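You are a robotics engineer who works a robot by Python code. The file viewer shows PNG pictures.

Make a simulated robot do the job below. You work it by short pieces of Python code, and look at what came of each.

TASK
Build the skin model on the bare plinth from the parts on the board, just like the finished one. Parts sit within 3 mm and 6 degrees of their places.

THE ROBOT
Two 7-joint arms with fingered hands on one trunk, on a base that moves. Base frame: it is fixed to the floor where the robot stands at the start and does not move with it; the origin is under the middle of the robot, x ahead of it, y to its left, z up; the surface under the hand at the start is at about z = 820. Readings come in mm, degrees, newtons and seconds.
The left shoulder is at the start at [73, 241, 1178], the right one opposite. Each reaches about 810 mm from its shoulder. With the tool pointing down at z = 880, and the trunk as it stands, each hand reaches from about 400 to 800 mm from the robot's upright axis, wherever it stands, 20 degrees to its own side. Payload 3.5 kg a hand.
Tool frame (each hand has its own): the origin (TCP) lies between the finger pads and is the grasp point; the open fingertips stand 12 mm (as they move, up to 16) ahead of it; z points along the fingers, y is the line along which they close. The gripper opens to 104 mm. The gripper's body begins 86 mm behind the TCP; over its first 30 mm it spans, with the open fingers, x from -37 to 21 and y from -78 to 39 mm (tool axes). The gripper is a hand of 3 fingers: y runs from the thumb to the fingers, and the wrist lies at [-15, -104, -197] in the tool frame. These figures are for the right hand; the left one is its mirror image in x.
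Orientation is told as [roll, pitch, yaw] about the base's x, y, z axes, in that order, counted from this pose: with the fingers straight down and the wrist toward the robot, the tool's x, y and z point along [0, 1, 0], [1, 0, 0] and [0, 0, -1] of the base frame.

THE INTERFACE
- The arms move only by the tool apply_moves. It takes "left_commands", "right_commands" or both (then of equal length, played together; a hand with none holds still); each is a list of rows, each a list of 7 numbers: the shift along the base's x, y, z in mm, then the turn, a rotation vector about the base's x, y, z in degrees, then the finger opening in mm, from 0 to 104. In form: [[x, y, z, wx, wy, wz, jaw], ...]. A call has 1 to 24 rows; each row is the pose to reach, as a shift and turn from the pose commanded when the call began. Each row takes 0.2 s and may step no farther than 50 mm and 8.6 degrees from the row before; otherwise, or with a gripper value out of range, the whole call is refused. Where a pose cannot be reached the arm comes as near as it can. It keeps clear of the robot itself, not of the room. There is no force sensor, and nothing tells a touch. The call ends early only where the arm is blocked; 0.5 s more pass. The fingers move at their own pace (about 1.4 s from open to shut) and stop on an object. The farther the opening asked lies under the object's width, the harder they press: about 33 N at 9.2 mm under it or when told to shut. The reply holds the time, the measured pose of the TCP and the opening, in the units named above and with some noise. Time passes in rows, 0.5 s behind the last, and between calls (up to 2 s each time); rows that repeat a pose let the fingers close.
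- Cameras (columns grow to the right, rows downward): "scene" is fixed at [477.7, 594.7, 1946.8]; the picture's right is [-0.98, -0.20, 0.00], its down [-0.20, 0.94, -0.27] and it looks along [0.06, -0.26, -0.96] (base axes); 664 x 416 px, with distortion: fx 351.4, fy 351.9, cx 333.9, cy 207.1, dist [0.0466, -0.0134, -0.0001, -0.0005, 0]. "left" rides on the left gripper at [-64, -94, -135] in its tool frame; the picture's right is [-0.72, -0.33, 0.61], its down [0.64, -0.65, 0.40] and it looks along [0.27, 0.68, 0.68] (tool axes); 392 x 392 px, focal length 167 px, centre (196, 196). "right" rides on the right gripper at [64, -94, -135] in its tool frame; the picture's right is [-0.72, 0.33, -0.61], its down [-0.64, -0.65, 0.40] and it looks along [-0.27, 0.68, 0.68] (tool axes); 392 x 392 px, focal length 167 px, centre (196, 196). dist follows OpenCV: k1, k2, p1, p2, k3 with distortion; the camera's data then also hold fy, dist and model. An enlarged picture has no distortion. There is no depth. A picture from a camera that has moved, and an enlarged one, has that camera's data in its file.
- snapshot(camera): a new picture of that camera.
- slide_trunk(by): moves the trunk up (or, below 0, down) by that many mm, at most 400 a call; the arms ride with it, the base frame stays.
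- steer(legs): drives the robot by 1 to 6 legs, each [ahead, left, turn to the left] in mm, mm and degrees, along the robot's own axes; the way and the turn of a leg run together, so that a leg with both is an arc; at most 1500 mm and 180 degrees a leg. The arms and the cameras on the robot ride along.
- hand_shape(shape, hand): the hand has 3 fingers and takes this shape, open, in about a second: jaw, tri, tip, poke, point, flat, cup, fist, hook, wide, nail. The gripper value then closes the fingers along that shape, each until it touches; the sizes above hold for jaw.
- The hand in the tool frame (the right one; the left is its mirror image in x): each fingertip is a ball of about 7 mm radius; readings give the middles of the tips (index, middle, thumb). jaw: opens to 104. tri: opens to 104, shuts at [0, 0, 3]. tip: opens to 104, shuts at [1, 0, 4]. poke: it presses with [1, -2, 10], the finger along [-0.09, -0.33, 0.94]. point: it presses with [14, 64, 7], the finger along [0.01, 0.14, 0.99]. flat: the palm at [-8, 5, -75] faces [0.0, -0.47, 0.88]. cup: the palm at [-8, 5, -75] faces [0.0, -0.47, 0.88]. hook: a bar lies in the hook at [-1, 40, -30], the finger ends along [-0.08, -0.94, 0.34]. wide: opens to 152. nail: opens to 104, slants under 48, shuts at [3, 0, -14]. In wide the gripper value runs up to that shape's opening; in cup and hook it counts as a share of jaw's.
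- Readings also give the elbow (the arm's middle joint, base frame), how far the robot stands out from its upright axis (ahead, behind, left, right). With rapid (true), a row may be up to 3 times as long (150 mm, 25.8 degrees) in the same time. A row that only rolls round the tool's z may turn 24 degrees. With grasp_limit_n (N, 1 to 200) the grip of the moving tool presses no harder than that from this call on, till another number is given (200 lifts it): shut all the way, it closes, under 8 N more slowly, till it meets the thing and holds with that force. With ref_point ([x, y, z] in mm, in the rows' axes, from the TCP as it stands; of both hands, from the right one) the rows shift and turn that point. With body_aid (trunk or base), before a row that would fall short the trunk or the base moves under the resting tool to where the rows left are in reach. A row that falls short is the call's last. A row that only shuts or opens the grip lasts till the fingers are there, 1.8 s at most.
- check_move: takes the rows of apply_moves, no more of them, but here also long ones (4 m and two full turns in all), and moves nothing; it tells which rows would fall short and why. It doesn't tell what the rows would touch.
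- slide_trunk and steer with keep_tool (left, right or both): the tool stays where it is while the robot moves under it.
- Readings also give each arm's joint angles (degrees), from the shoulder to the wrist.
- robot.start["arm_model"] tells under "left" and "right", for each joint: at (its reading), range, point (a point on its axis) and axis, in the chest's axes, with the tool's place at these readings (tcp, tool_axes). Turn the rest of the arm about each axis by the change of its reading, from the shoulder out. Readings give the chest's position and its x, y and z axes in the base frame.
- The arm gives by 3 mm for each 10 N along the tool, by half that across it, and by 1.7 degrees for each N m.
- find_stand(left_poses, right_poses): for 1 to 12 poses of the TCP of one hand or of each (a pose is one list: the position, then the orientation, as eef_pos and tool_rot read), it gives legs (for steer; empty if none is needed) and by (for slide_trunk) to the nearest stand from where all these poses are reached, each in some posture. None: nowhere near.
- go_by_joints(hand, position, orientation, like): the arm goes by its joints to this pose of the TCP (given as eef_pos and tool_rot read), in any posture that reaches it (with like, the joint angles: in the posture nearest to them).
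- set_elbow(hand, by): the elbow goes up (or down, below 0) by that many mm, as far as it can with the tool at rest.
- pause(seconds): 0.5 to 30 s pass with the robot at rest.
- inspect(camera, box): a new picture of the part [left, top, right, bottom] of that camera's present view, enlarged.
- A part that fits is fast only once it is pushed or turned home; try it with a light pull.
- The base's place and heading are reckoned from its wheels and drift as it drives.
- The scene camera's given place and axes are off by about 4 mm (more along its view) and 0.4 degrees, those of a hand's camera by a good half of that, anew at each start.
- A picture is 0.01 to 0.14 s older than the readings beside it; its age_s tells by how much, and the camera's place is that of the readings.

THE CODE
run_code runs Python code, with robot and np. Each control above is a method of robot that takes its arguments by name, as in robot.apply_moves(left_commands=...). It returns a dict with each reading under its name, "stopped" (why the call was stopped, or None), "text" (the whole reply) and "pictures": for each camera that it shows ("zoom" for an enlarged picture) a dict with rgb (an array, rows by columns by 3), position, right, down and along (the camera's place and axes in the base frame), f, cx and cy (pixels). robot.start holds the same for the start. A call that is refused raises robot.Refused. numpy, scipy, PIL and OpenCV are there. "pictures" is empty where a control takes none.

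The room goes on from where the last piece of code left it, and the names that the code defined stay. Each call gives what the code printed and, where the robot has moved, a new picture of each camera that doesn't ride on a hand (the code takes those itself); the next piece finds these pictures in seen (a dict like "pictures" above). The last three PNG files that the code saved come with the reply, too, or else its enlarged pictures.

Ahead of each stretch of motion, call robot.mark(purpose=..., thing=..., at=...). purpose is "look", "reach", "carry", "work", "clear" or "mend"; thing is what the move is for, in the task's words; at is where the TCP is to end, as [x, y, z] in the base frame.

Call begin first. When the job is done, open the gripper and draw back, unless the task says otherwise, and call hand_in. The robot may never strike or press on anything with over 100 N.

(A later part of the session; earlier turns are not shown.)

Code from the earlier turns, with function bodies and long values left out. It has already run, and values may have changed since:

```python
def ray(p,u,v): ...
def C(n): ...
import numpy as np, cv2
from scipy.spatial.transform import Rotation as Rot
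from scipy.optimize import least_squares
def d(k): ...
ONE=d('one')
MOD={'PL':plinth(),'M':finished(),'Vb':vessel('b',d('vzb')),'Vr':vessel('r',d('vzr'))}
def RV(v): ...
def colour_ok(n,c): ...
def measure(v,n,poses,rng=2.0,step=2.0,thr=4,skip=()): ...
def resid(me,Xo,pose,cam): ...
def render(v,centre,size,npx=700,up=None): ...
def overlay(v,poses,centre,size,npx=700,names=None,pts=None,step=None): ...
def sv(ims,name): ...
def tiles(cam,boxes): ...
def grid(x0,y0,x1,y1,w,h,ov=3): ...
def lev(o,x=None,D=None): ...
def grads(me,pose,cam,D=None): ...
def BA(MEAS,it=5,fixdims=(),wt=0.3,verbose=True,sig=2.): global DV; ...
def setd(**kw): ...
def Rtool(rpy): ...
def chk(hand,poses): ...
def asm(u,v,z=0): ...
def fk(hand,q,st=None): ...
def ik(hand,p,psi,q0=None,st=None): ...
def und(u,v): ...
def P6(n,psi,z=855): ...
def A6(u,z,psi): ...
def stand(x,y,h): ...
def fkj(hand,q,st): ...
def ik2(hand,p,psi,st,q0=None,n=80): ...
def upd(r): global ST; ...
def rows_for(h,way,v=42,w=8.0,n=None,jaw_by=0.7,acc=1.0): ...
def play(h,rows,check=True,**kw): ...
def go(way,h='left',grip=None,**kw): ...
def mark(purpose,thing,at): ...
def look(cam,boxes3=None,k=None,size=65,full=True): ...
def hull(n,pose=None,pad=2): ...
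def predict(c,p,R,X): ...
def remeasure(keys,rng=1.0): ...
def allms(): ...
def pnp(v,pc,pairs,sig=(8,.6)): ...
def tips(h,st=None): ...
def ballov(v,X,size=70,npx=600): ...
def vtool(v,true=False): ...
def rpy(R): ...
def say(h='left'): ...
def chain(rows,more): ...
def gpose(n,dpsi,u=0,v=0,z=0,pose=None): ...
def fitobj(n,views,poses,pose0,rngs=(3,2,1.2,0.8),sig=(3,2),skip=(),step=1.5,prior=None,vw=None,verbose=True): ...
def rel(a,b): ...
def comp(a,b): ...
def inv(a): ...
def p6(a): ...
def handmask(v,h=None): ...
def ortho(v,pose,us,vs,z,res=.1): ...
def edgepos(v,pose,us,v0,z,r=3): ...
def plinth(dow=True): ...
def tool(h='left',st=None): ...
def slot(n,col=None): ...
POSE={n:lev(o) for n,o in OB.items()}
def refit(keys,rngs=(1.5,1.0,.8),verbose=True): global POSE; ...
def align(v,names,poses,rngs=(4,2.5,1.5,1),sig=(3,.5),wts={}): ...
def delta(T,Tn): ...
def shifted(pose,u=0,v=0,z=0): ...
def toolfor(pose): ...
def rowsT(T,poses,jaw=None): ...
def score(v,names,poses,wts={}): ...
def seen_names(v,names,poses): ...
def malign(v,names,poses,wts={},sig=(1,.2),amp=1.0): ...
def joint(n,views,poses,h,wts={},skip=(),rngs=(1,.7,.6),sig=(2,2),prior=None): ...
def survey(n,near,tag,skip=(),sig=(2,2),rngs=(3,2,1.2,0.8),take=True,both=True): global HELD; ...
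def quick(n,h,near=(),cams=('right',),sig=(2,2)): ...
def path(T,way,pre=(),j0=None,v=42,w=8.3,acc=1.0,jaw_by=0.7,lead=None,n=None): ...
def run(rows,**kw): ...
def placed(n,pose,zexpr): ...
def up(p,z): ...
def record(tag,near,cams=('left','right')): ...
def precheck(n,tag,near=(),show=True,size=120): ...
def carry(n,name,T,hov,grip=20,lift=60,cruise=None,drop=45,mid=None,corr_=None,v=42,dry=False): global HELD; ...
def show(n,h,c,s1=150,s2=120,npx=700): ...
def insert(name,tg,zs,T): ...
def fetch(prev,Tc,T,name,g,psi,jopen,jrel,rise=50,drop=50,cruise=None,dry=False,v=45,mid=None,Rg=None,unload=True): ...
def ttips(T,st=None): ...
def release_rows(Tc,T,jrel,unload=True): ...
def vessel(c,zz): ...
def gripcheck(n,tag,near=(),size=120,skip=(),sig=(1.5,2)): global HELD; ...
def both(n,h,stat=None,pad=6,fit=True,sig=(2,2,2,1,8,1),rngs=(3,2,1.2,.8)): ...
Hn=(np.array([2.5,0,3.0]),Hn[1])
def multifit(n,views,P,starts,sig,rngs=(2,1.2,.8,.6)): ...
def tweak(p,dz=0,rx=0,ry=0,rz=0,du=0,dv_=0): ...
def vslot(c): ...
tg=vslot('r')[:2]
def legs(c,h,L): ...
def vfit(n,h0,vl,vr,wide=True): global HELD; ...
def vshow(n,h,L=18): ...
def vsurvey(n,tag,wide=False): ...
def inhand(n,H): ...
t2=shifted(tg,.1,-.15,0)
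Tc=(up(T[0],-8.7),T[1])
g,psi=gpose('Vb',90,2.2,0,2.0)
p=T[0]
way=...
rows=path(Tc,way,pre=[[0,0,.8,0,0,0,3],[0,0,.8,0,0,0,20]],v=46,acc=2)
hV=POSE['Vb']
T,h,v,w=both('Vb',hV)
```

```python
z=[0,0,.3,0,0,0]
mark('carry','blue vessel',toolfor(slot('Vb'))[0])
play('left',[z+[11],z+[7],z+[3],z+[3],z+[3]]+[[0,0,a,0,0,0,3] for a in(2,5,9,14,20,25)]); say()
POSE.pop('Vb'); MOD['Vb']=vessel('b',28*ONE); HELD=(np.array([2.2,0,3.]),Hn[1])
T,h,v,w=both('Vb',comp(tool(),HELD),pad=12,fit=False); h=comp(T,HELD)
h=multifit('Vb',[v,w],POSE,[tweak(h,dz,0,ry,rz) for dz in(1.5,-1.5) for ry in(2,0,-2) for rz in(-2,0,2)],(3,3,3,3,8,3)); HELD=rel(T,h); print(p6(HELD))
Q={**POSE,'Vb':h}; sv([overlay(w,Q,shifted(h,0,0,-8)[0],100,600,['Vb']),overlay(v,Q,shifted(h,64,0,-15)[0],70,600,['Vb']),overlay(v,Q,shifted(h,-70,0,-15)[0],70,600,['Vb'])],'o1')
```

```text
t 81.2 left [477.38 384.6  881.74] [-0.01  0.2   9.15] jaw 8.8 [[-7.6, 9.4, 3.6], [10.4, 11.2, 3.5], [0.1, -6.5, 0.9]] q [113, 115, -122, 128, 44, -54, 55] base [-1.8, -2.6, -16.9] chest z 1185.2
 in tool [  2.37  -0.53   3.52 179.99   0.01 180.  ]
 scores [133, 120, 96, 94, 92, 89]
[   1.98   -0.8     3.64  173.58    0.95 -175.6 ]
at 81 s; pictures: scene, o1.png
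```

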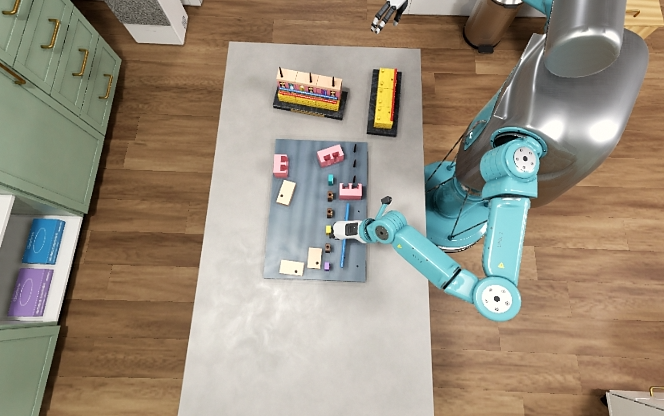

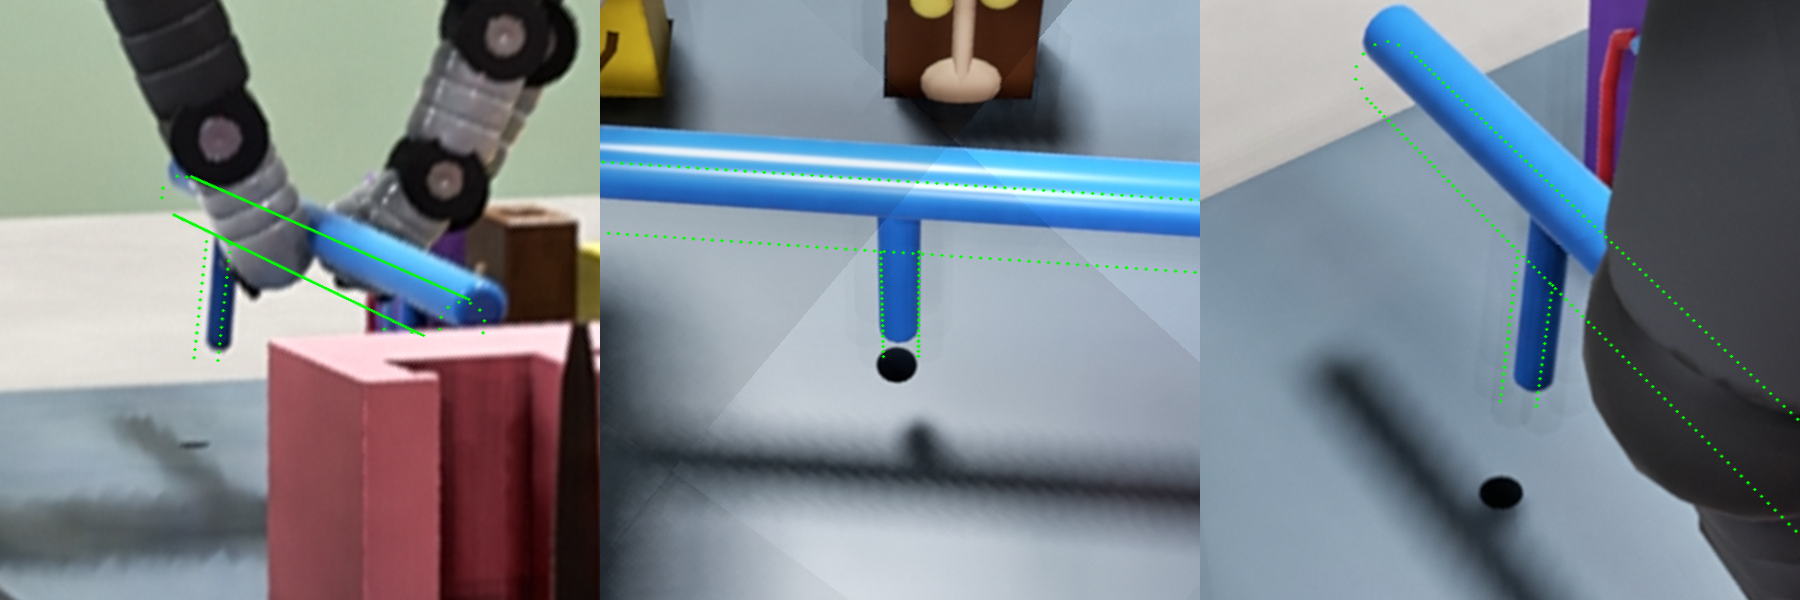

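```python
h=multifit('Vb',[v,w],POSE,[tweak(h,dz,0,0,rz,dv_=a) for dz in(1.5,3) for a in(1.5,3) for rz in(-1,0,1)],(3,3,3,3,8,3)); HELD=rel(T,h); print(p6(HELD))
Q={**POSE,'Vb':h}; sv([overlay(w,Q,shifted(h,0,0,-8)[0],100,500,['Vb']),overlay(v,Q,shifted(h,-70,0,-15)[0],70,500,['Vb'])],'o2')
tg=vslot('b')[:2]; print(p6(rel(slot('Vb'),tg)),vslot('b')[2])
tp=toolfor(shifted(tg,0,1,24)); print(tp[0],rpy(tp[1]))
```

```text
scores [214, 214, 213, 213, 213, 213]
[   1.9     1.32   -0.08  175.14    0.45 -175.95]
[ 0.21  0.39  0.    0.    0.   -0.08] 128.89197868833304
[ 417.08 -123.55  918.6 ] [ 0.1  -4.88  8.83]
at 81 s; pictures: o2.png
```

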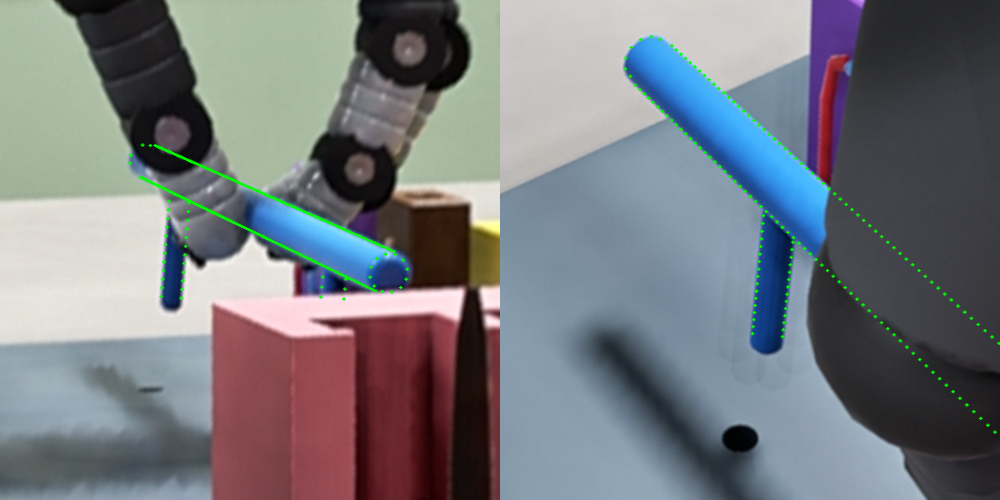

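```python
tp=toolfor(shifted(tg,0,1,26.5)); p=T[0]
way=[(up(p,48),T[1],None),((505,310,950),9,None),((515,190,955),8,None),((472,10,955),7,None),(up(tp[0],22),tp[1],None),(tp[0],tp[1],None)]
rows=path(T,way,v=38,lead=2,acc=2.5); print(len(rows)); run(rows); say()
h,T,vl,vr=vsurvey('Vb','23',wide=True); print('leg tips over holes',legs('b',h,29.5)); vshow('Vb',h,28)
```

```text
20
t 85.7 left [ 417.34 -122.95  920.68] [-0.03 -4.86  8.96] jaw 3.4 [[-5.8, 8.9, 4.6], [11.6, 8.3, 3.9], [1.3, -9.3, 3.5]] q [101, 2, -108, 110, 57, -103, 136] base [-1.8, -2.6, -16.9] chest z 1186.6
 scores [28, 25, 25, 25, 24, 24]
 joint [('l', 'F2', 125, 0.9), ('l', 'F1', 101, 0.6), ('l', 'F3', 152, 0.4), ('l', 'Vb', 31, 1.5), ('r', 'F2', 151, 0.5), ('r', 'F1', 130, 0.5), ('r', 'F3', 226, 0.6), ('r', 'Vb', 28, 1.2)] sd [0.6  0.88 0.68 0.61 2.   0.12]
 in hand [  5.21   1.57   1.15 178.2   -3.35 179.97] 
 part vs slot [-3.04  1.13 24.86  2.95  3.46  4.49]
leg tips over holes [array([-4.61, -2.5 , 18.61]), array([-5.24,  7.51, 10.88])]
at 86 s; pictures: scene, o1.png
```

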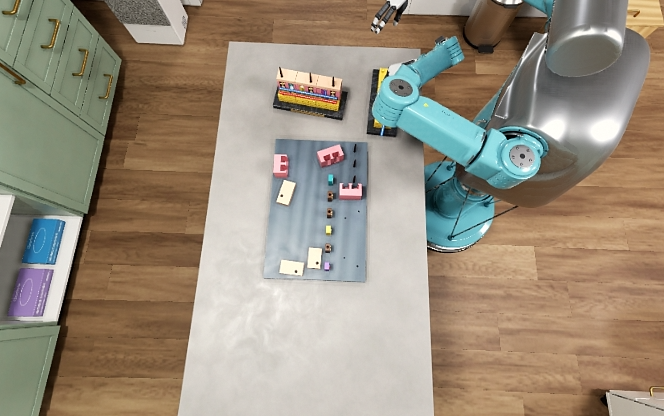

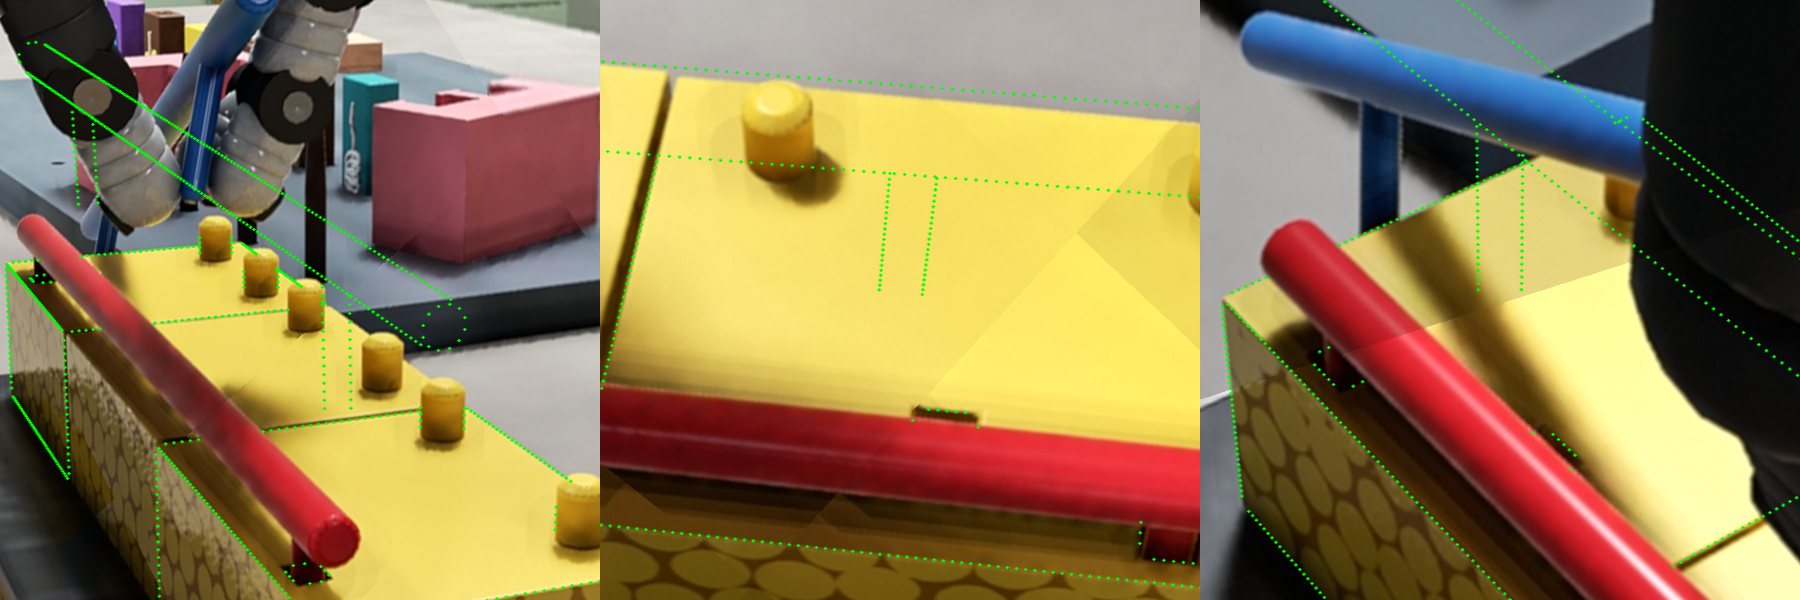

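```python
c=T[0]
big=np.array([c+[a,b,e] for a in(-30,30) for b in(-110,170) for e in(-80,70)])
vl2=look('left',[big],size=98); vl2['own']=vl['own'].copy(); vr2=look('right',[big],size=65); vr2['own']=vr['own'].copy(); vs=look('scene',[big]+[hull(k) for k in POSE if k!='M'])
sv([render(vl2,c+[0,20,-10],330,900)[0],render(vr2,c+[0,10,-5],170,900)[0]],'o1')
sv([overlay(vs,POSE,[520,220,860],480,900),render(vs,c+[0,50,-20],200,900)[0]],'o2')
```

```text
at 86 s; pictures: o1.png, o2.png
```

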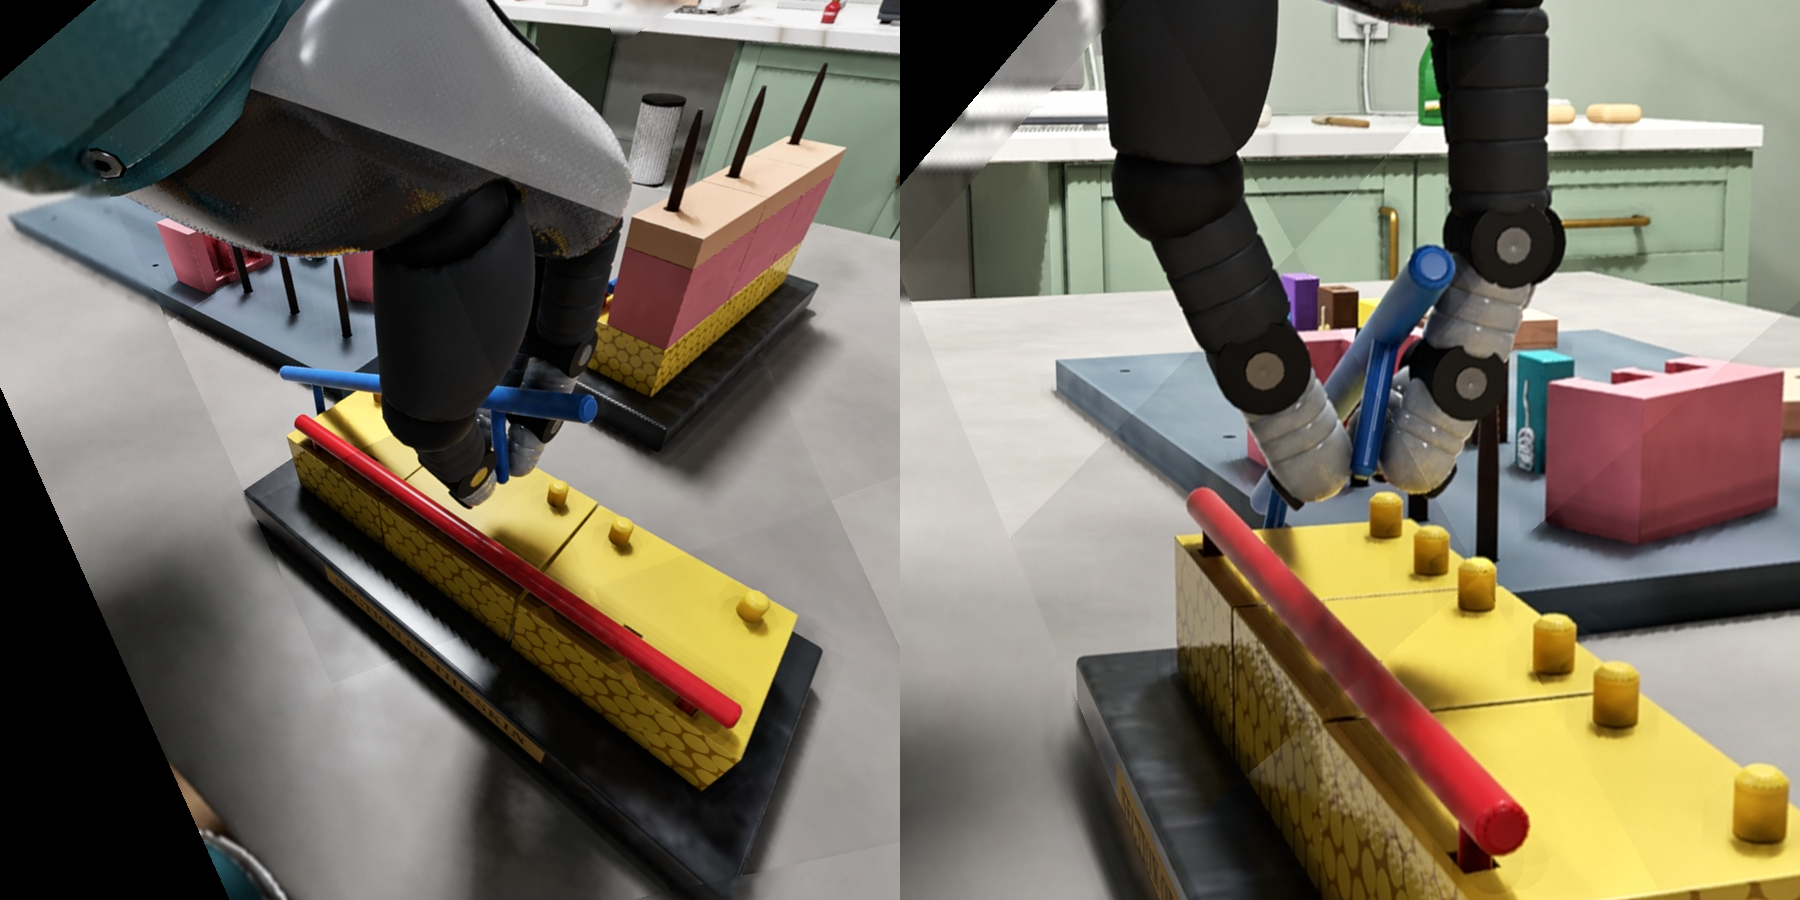

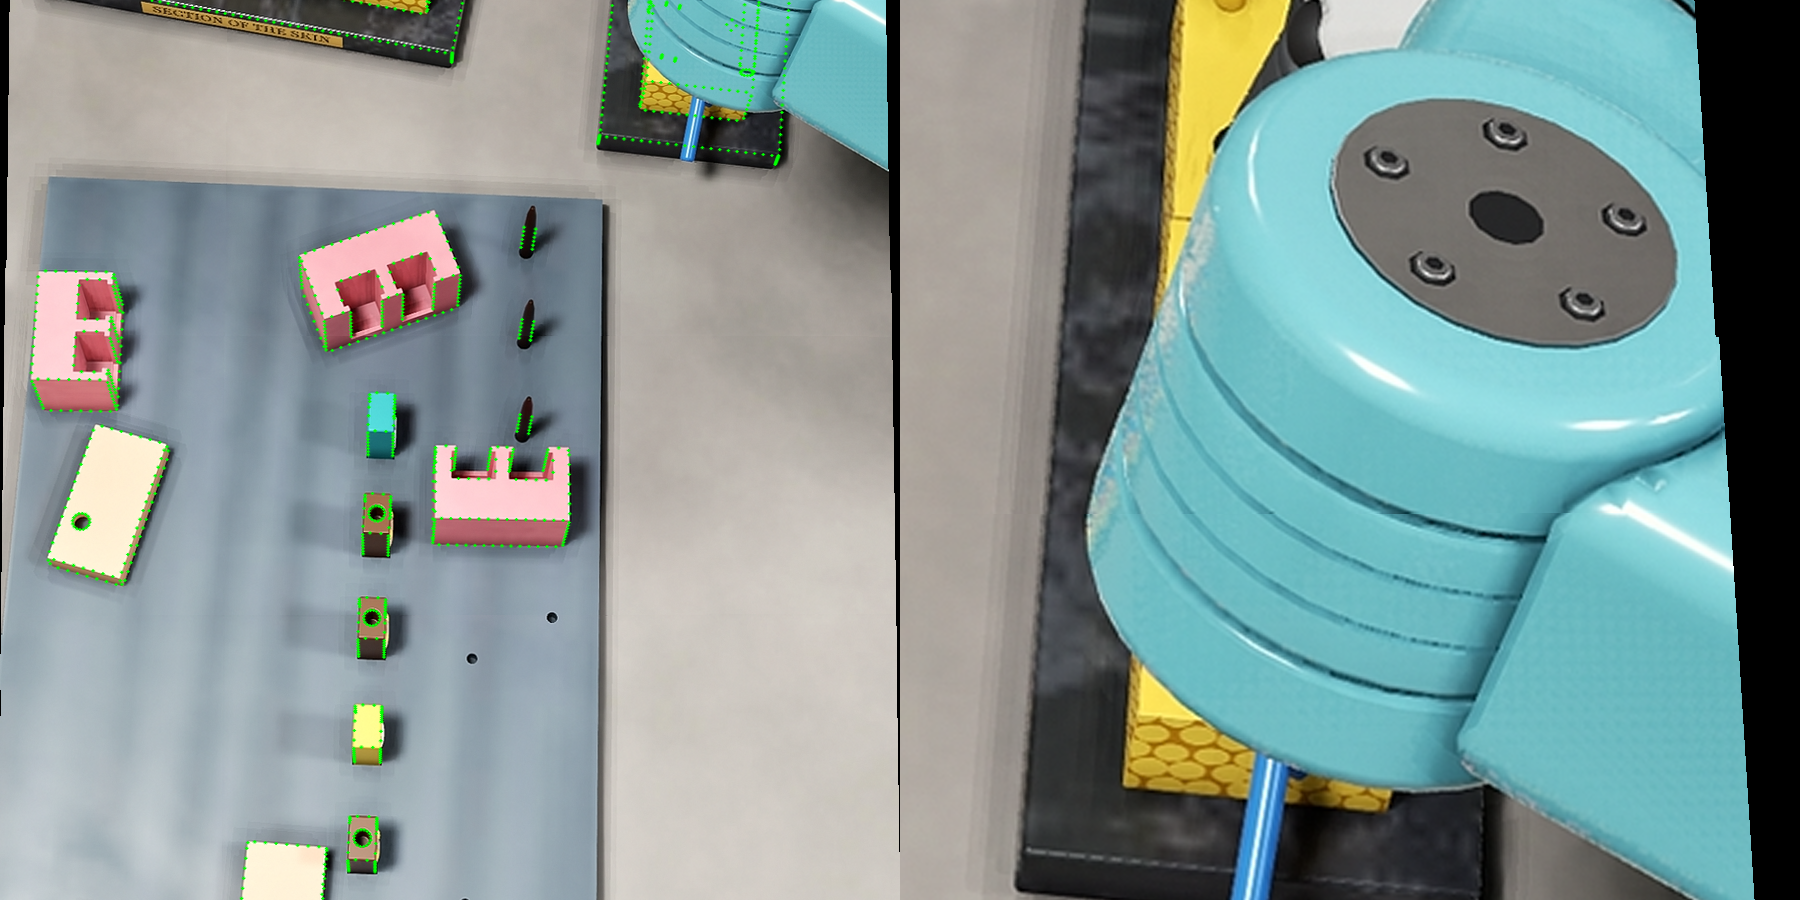

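```python
_,pl_=render(vl2,c+[0,20,-10],330,900); _,pr_=render(vr2,c+[0,10,-5],170,900)
def tri3(obs):
    A=np.zeros((3,3));b=np.zeros(3)
    for p,u,v in obs: o,dd=ray(p,u,v); M=np.eye(3)-np.outer(dd,dd);A+=M;b+=M@o
    return np.linalg.solve(A,b)
a=tri3([(pl_,590,407),(pr_,533,267)]); b=tri3([(pl_,282,373),(pr_,357,498)]); l=tri3([(pl_,502,481),(pr_,462,476)]); print(a,b,l,np.linalg.norm(a-b))
ex=(a-b)/np.linalg.norm(a-b); ez=(a-ex*36)-l; ez-=ex*(ez@ex); ez/=np.linalg.norm(ez); h0=(a-ex*100,np.c_[ex,np.cross(ez,ex),ez])
h=multifit('Vb',[vl2,vr2,vs],POSE,[h0,tweak(h0,1),tweak(h0,-1),tweak(h0,dv_=1),tweak(h0,dv_=-1)],(3,3,3,3,3,3))
PLp=POSE['PL']; print('in plinth',p6(rel(PLp,h)),'in tool',p6(rel(T,h)))
for nm,q in [('far end',(-100,0,0)),('near end',(100,0,0)),('far tip',(-64,0,-29.7)),('near tip',(64,0,-29.7)),('far root',(-64,0,0))]: print(nm,rel(PLp,shifted(h,*q))[0])
print('tips',[rel(PLp,(x,np.eye(3)))[0] for x in ttips(T)])
Q={**POSE,'Vb':h}; sv([overlay(vl2,Q,shifted(h,-60,0,-10)[0],110,800,['Vb','F1']),overlay(vr2,Q,c+[0,10,-5],110,800,['Vb'])],'o1')
```

```text
[ 424.05 -150.55  954.41] [421.3   31.66 872.26] [ 416.33 -129.41  914.22] 199.89394939928147
 scores [199, 198, 197, 196, 137]
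in plinth [-60.44  -3.49  71.36 -14.58 -24.37  -4.63] in tool [  61.92   15.39    8.92  160.26   25.13 -173.44]
far end [-151.23    3.86   30.09]
near end [ 30.35 -10.85 112.63]
far tip [-107.33   -7.2    18.77]
near tip [  8.89 -16.61  71.59]
far root [-118.55    1.21   44.95]
tips [array([ 7.61, -5.46, 74.99]), array([-9.7 , -7.36, 75.67]), array([  1.83, -24.15,  74.59])]
at 86 s; pictures: o1.png
```

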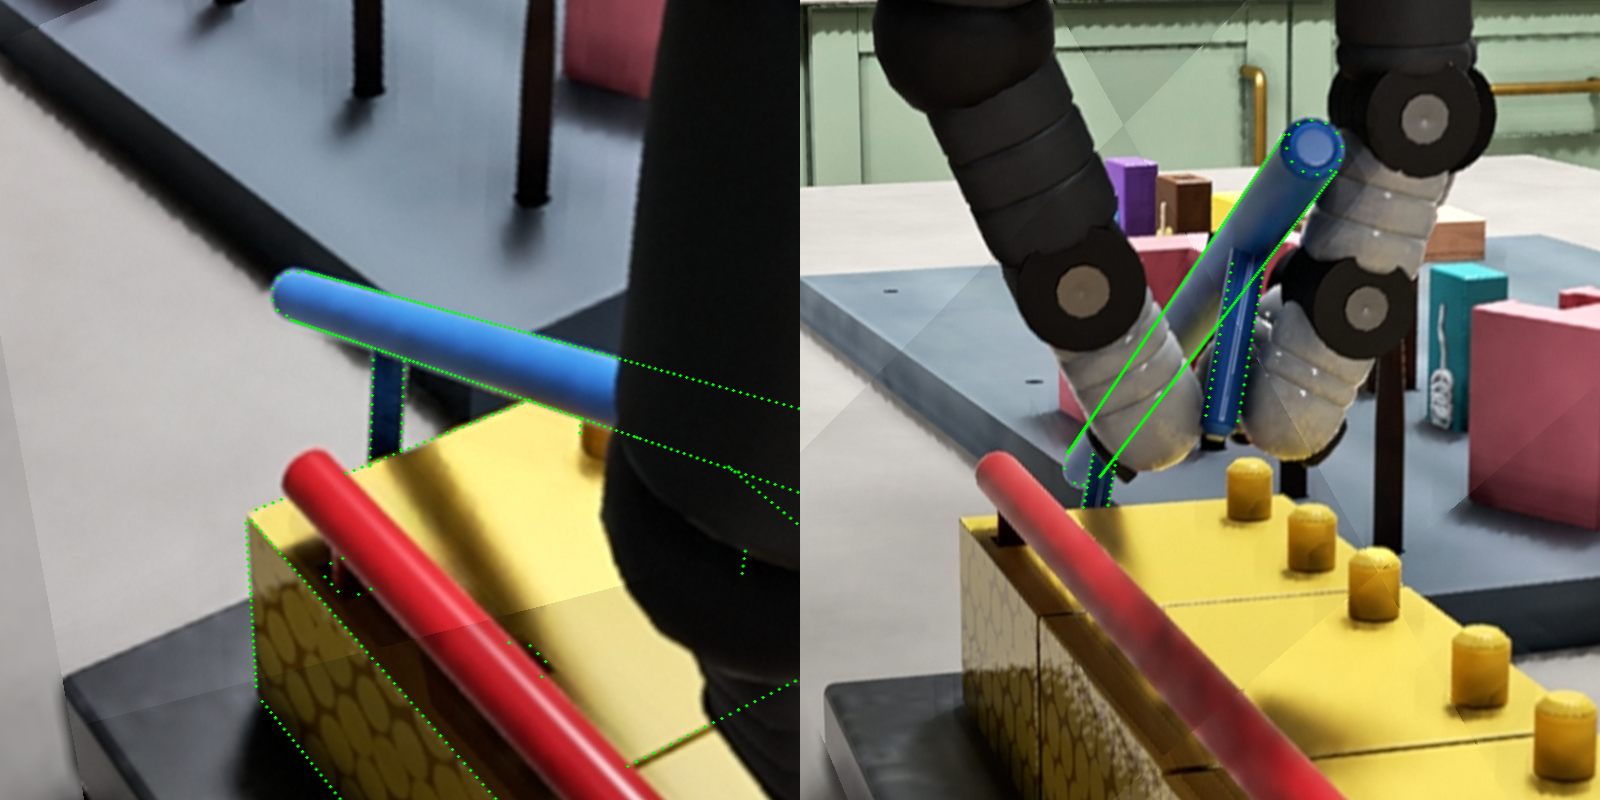

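```python
def plv(u,v,z): return POSE['PL'][1]@np.array([u,v,z],float)
def vstate(h0,starts=None,show=True):
    global vl,vr
    c=tool()[0]; big=np.array([c+[a,b,e] for a in(-35,35) for b in(-110,170) for e in(-50,50)]); wts={**{k:.2 for k in POSE},'M':.05,'F1':1,'F2':1,'F3':1}
    vl=look('left',[big]); handmask(vl); vl['tiles']+=look('left',[hull(k) for k in POSE],size=130)['tiles']; vr=look('right',[big]); vr['tiles']+=look('right',[hull(k) for k in POSE],size=130)['tiles']
    for w in(vl,vr): malign(w,list(POSE),{**POSE,'Vb':h0},wts)
    T=vtool(vl,True); h=multifit('Vb',[vl,vr],POSE,starts or [tweak(h0,dz,0,ry,rz,dv_=a) for dz in(-2,2) for a in(-2,2) for ry in(-1.5,1.5) for rz in(-1.5,1.5)],(4,4,4,5,8,5),rngs=(4,3,2,1.2,.8,.6))
    vrep(h,T)
    if show: vpic(h,T)
    return h,T
def vrep(h,T):
    PLp=POSE['PL']; print('in plinth',p6(rel(PLp,h)),'in tool',p6(rel(T,h)))
    print({nm:rel(PLp,shifted(h,*q))[0].round(1).tolist() for nm,q in [('far root',(-64,0,0)),('far tip',(-64,0,-29.7)),('near root',(64,0,0)),('near tip',(64,0,-29.7))]})
    print('tips',[rel(PLp,(x,np.eye(3)))[0].round(1).tolist() for x in ttips(T)])
def vpic(h,T):
    global pl_,pr_
    Q={**POSE,'Vb':h}; a=(T[0]+[0,40,-10],250,800); b=(T[0]+[0,10,-5],130,800)
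    sv([overlay(vl,Q,*a,['Vb']),overlay(vr,Q,*b,['Vb'])],'o1'); pl_=render(vl,*a)[1]; pr_=render(vr,*b)[1]
mark('mend','blue vessel',T[0]+plv(-5,13,-27))
play('left',[list(plv(0,6*k,-16*k))+[0,0,0,3] for k in (.1,.25,.45,.65,.85,1)]); say()
h,T=vstate((h[0]+plv(0,4,-15),h[1]))
```

```text
t 87.3 left [ 421.58 -122.31  904.01] [-0.03 -4.86  8.94] jaw 3.4 [[-6.2, 7.6, 4.7], [11.6, 8.3, 3.9], [1.3, -9.3, 3.5]] q [100, 3, -109, 109, 55, -101, 135] base [-1.8, -2.6, -16.9] chest z 1186.6
 scores [146, 146, 145, 145, 137, 127]
in plinth [-61.18  -2.47  57.54 -14.01 -23.17  -1.88] in tool [  62.28   11.29    6.65  160.76   23.68 -176.11]
{'far root': [-120.0, -0.5, 32.4], 'far tip': [-108.9, -8.1, 5.9], 'near root': [-2.4, -4.4, 82.7], 'near tip': [8.7, -12.0, 56.2]}
tips [[7.4, -1.4, 59.1], [-10.4, -2.1, 59.9], [1.1, -18.9, 58.8]]
at 87 s; pictures: scene, o1.png
```

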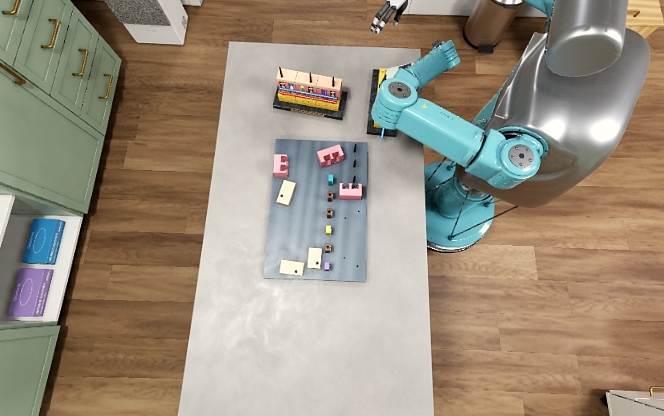

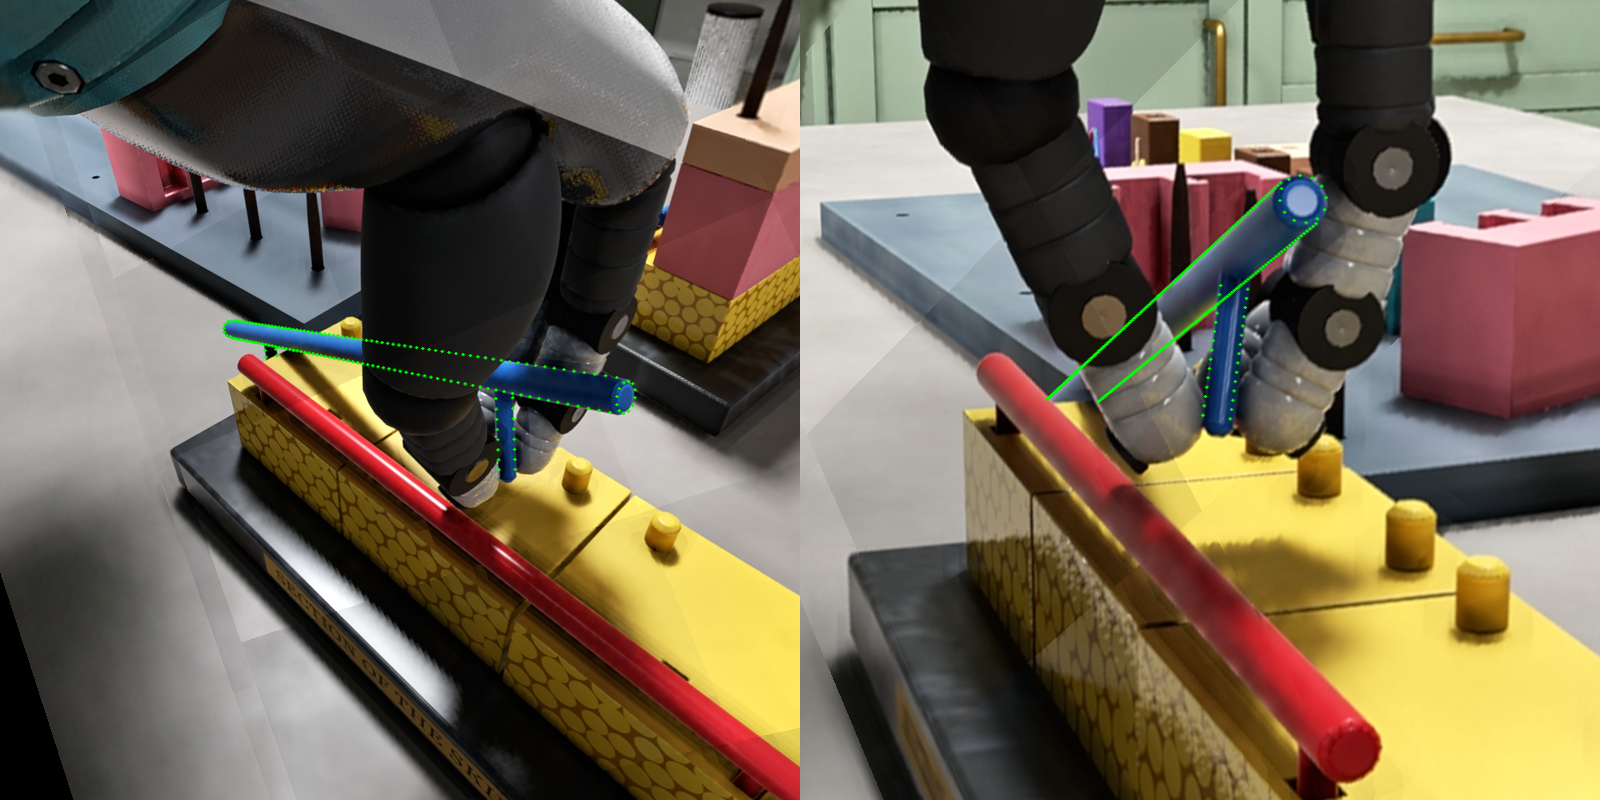

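```python
play('left',[list(plv(-2*k,8.5*min(1,k*1.3),-11.5*k))+[0,0,0,3] for k in (.15,.35,.6,.85,1)]); say()
h0=(h[0]+plv(-1,4,-4),h[1]@RV([0,6,4]))
h,T=vstate(h0)
```

```text
t 88.6 left [ 429.95 -120.08  893.05] [ 0.02 -4.85  9.03] jaw 3.4 [[-6.2, 7.6, 4.7], [11.6, 8.3, 3.9], [1.3, -9.3, 3.5]] q [99, 4, -111, 108, 54, -100, 135] base [-1.8, -2.6, -16.9] chest z 1186.6
 scores [132, 122, 121, 105, 96, 75]
in plinth [-65.14  -3.94  50.51  -0.47 -15.31  -2.38] in tool [  65.31    2.15    1.1   174.58   15.89 -174.87]
{'far root': [-126.8, -1.4, 33.6], 'far tip': [-119.0, -1.9, 5.0], 'near root': [-3.5, -6.5, 67.4], 'near tip': [4.4, -7.1, 38.8]}
tips [[5.8, 6.9, 47.3], [-12.0, 6.2, 48.1], [-0.5, -10.6, 47.1]]
at 89 s; pictures: scene, o1.png
```

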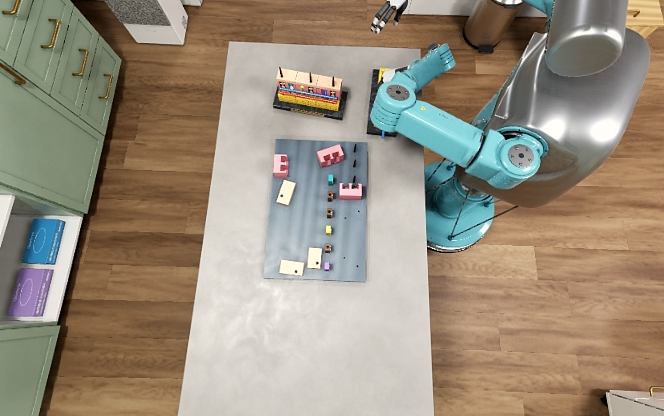

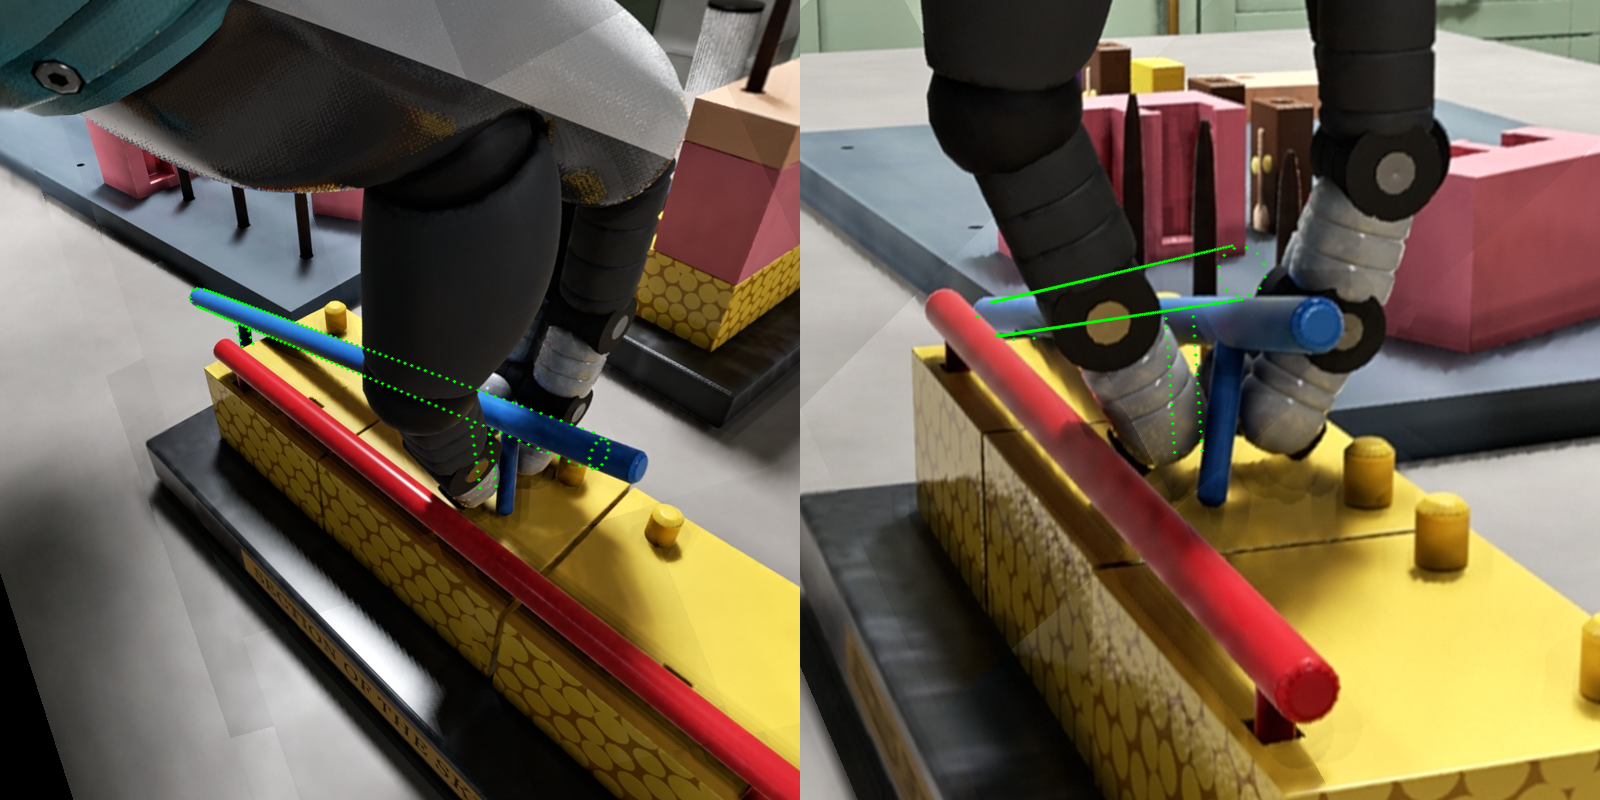

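```python
def vinit(near,far,tip):
    a=tri3([(pl_,*near[0]),(pr_,*near[1])]); l=tri3([(pl_,*tip[0]),(pr_,*tip[1])])
    o,dd=ray(pl_,*far); t=least_squares(lambda t: np.linalg.norm(o+dd*t[0]-a)-199,[400.]).x[0]; b=o+dd*t
    ex=(a-b)/np.linalg.norm(a-b); ez=(a-ex*36)-l; ez-=ex*(ez@ex); ez/=np.linalg.norm(ez); return a-ex*99.5,np.c_[ex,np.cross(ez,ex),ez]
h0=vinit([(637,466),(519,322)],(196,297),[(505,511),(412,502)])
h=multifit('Vb',[vl,vr],POSE,[h0,tweak(h0,1),tweak(h0,-1),tweak(h0,dv_=1),tweak(h0,dv_=-1)],(3,3,3,3,3,3)); vrep(h,T); vpic(h,T)
```

```text
scores [178, 176, 176, 176, 173]
in plinth [-60.32  -0.05  48.14 -12.26 -12.49   0.96] in tool [  60.22    5.48    3.75  162.83   12.8  -177.96]
{'far root': [-122.8, -1.1, 34.3], 'far tip': [-116.4, -7.3, 6.0], 'near root': [2.2, 1.0, 62.0], 'near tip': [8.5, -5.2, 33.6]}
tips [[5.8, 6.9, 47.3], [-12.0, 6.2, 48.1], [-0.5, -10.6, 47.1]]
at 89 s; pictures: o1.png
```

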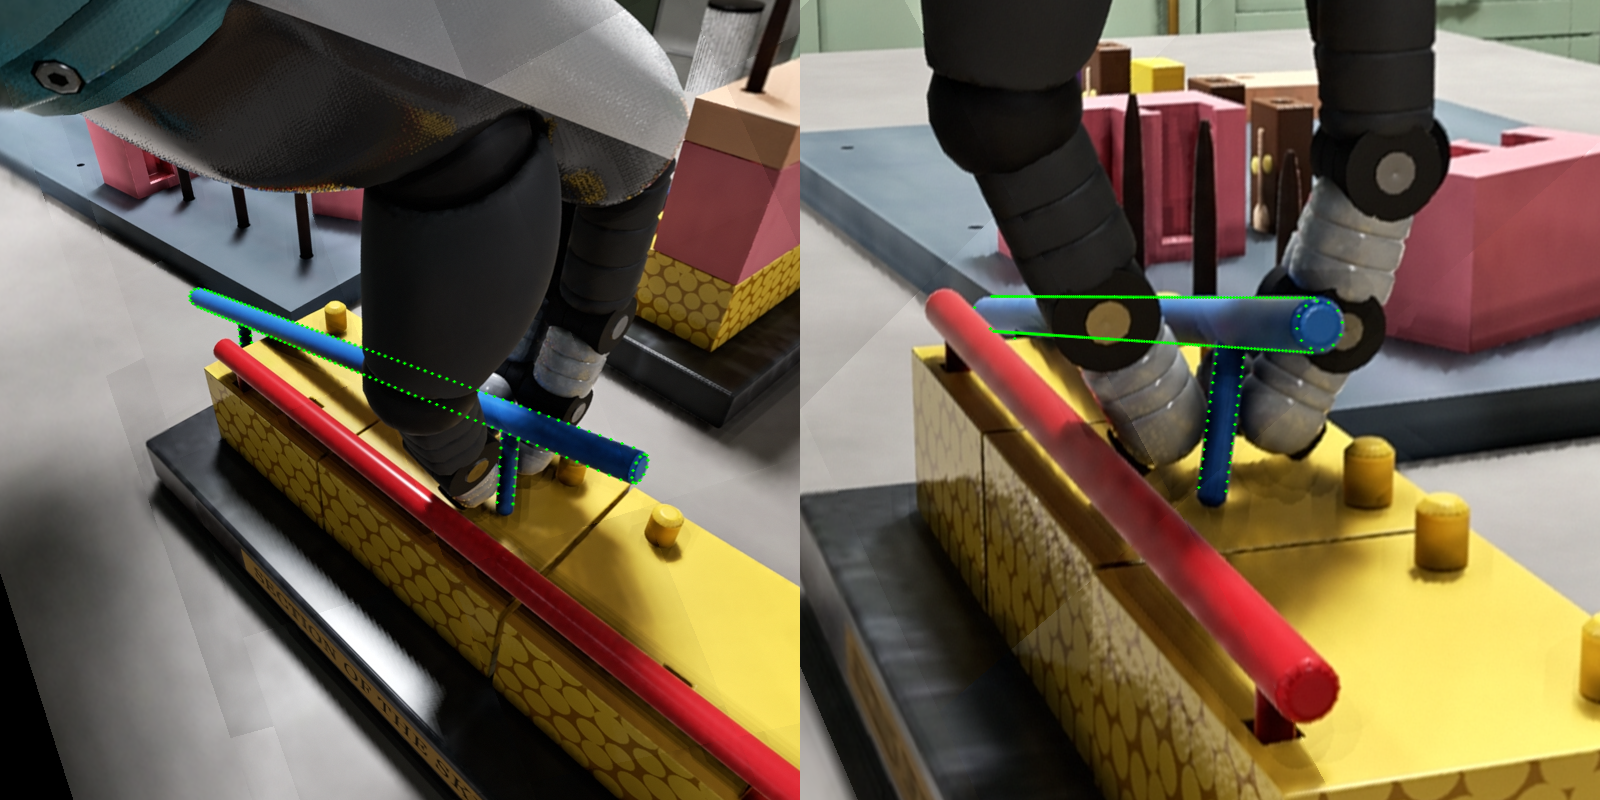

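```python
PLp=POSE['PL']; RH=Hn[1]
G=comp(PLp,(np.array([-40,-3,52.7]),Rot.from_euler('xyz',[-3,-12.8,-1.4],degrees=True).as_matrix()))
Tg=comp(G,inv((np.array([2.2,0,2.7]),RH))); print(Tg[0],rpy(Tg[1])); dl=delta(T,Tg)
rows=[list(dl*[a,a,a,b,b,b])+[j] for a,b,j in ((.03,.03,7),(.1,.12,11),(.22,.27,11),(.4,.45,11),(.6,.65,11),(.78,.82,11),(.92,.94,11),(1,1,11))]
play('left',rows); say()
h,T=vstate(tweak(h,rx=5))
```

```text
[425.83 -82.02 897.63] [-12.82   2.93   2.78]
t 90.7 left [425.55 -82.71 898.7 ] [-12.93   2.47   2.87] jaw 11.5 [[-6.4, 13.4, 3.6], [11.1, 12.7, 3.9], [-0.4, -12.1, 2.9]] q [99, 23, -111, 126, 44, -86, 136] base [-1.8, -2.6, -16.9] chest z 1186.7
 scores [198, 196, 196, 196, 195, 194]
in plinth [-60.69  -1.09  48.45  -9.22 -12.53   0.26] in tool [ 24.08   1.06   3.23 173.59  -0.21 178.25]
{'far root': [-123.2, -1.4, 34.6], 'far tip': [-116.8, -6.1, 5.9], 'near root': [1.8, -0.8, 62.3], 'near tip': [8.2, -5.5, 33.7]}
tips [[-30.5, 10.4, 54.3], [-47.5, 10.2, 50.2], [-37.4, -14.9, 54.7]]
at 91 s; pictures: scene, o1.png
```

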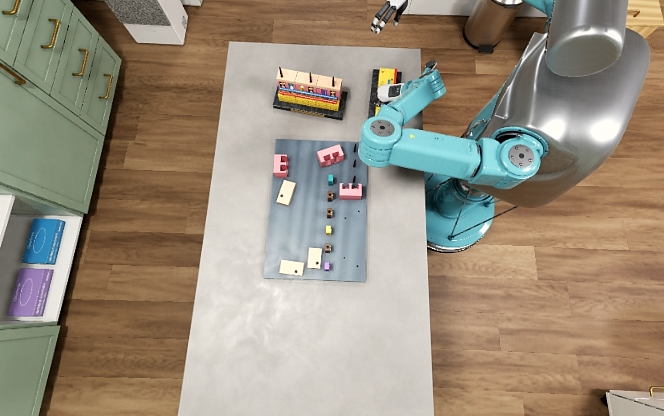

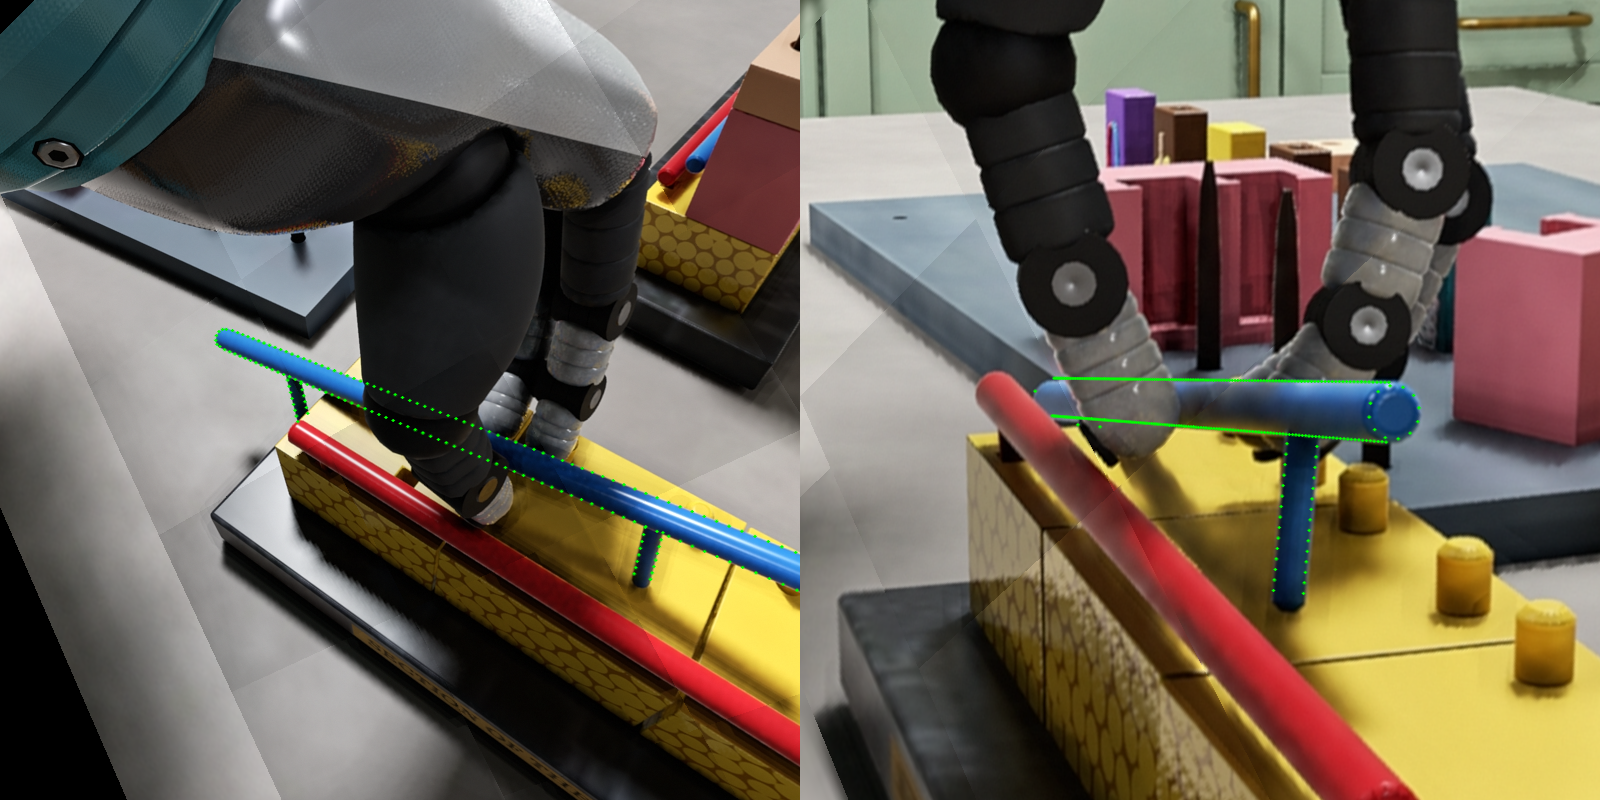

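```python
z=list(T[1]@[0,.4,.5])+[0,0,0]
play('left',[z+[7],z+[3.5],z+[3.5],z+[3.5]]); say()
h,T=vstate(h,starts=[tweak(h,0,rx,0,rz,dv_=a) for rx in(0,3) for rz in(-1.5,0,1.5) for a in(-1,0)])
```

```text
t 92.1 left [425.05 -81.48 896.63] [-12.79   2.47   2.94] jaw 7.3 [[-5.8, 9.0, 3.8], [11.5, 10.2, 2.6], [-0.6, -7.8, 1.0]] q [99, 23, -112, 126, 44, -86, 136] base [-1.8, -2.6, -16.9] chest z 1186.7
 scores [193, 193, 193, 193, 192, 192]
in plinth [-61.23  -1.58  48.86  -8.32 -12.5   -0.21] in tool [ 23.79   0.68   1.66 174.39  -0.17 178.8 ]
{'far root': [-123.7, -1.4, 35.0], 'far tip': [-117.4, -5.7, 6.3], 'near root': [1.3, -1.8, 62.7], 'near tip': [7.6, -6.1, 34.0]}
tips [[-31.6, 5.9, 52.9], [-48.7, 7.6, 50.3], [-37.9, -10.6, 55.2]]
at 92 s; pictures: scene, o1.png
```

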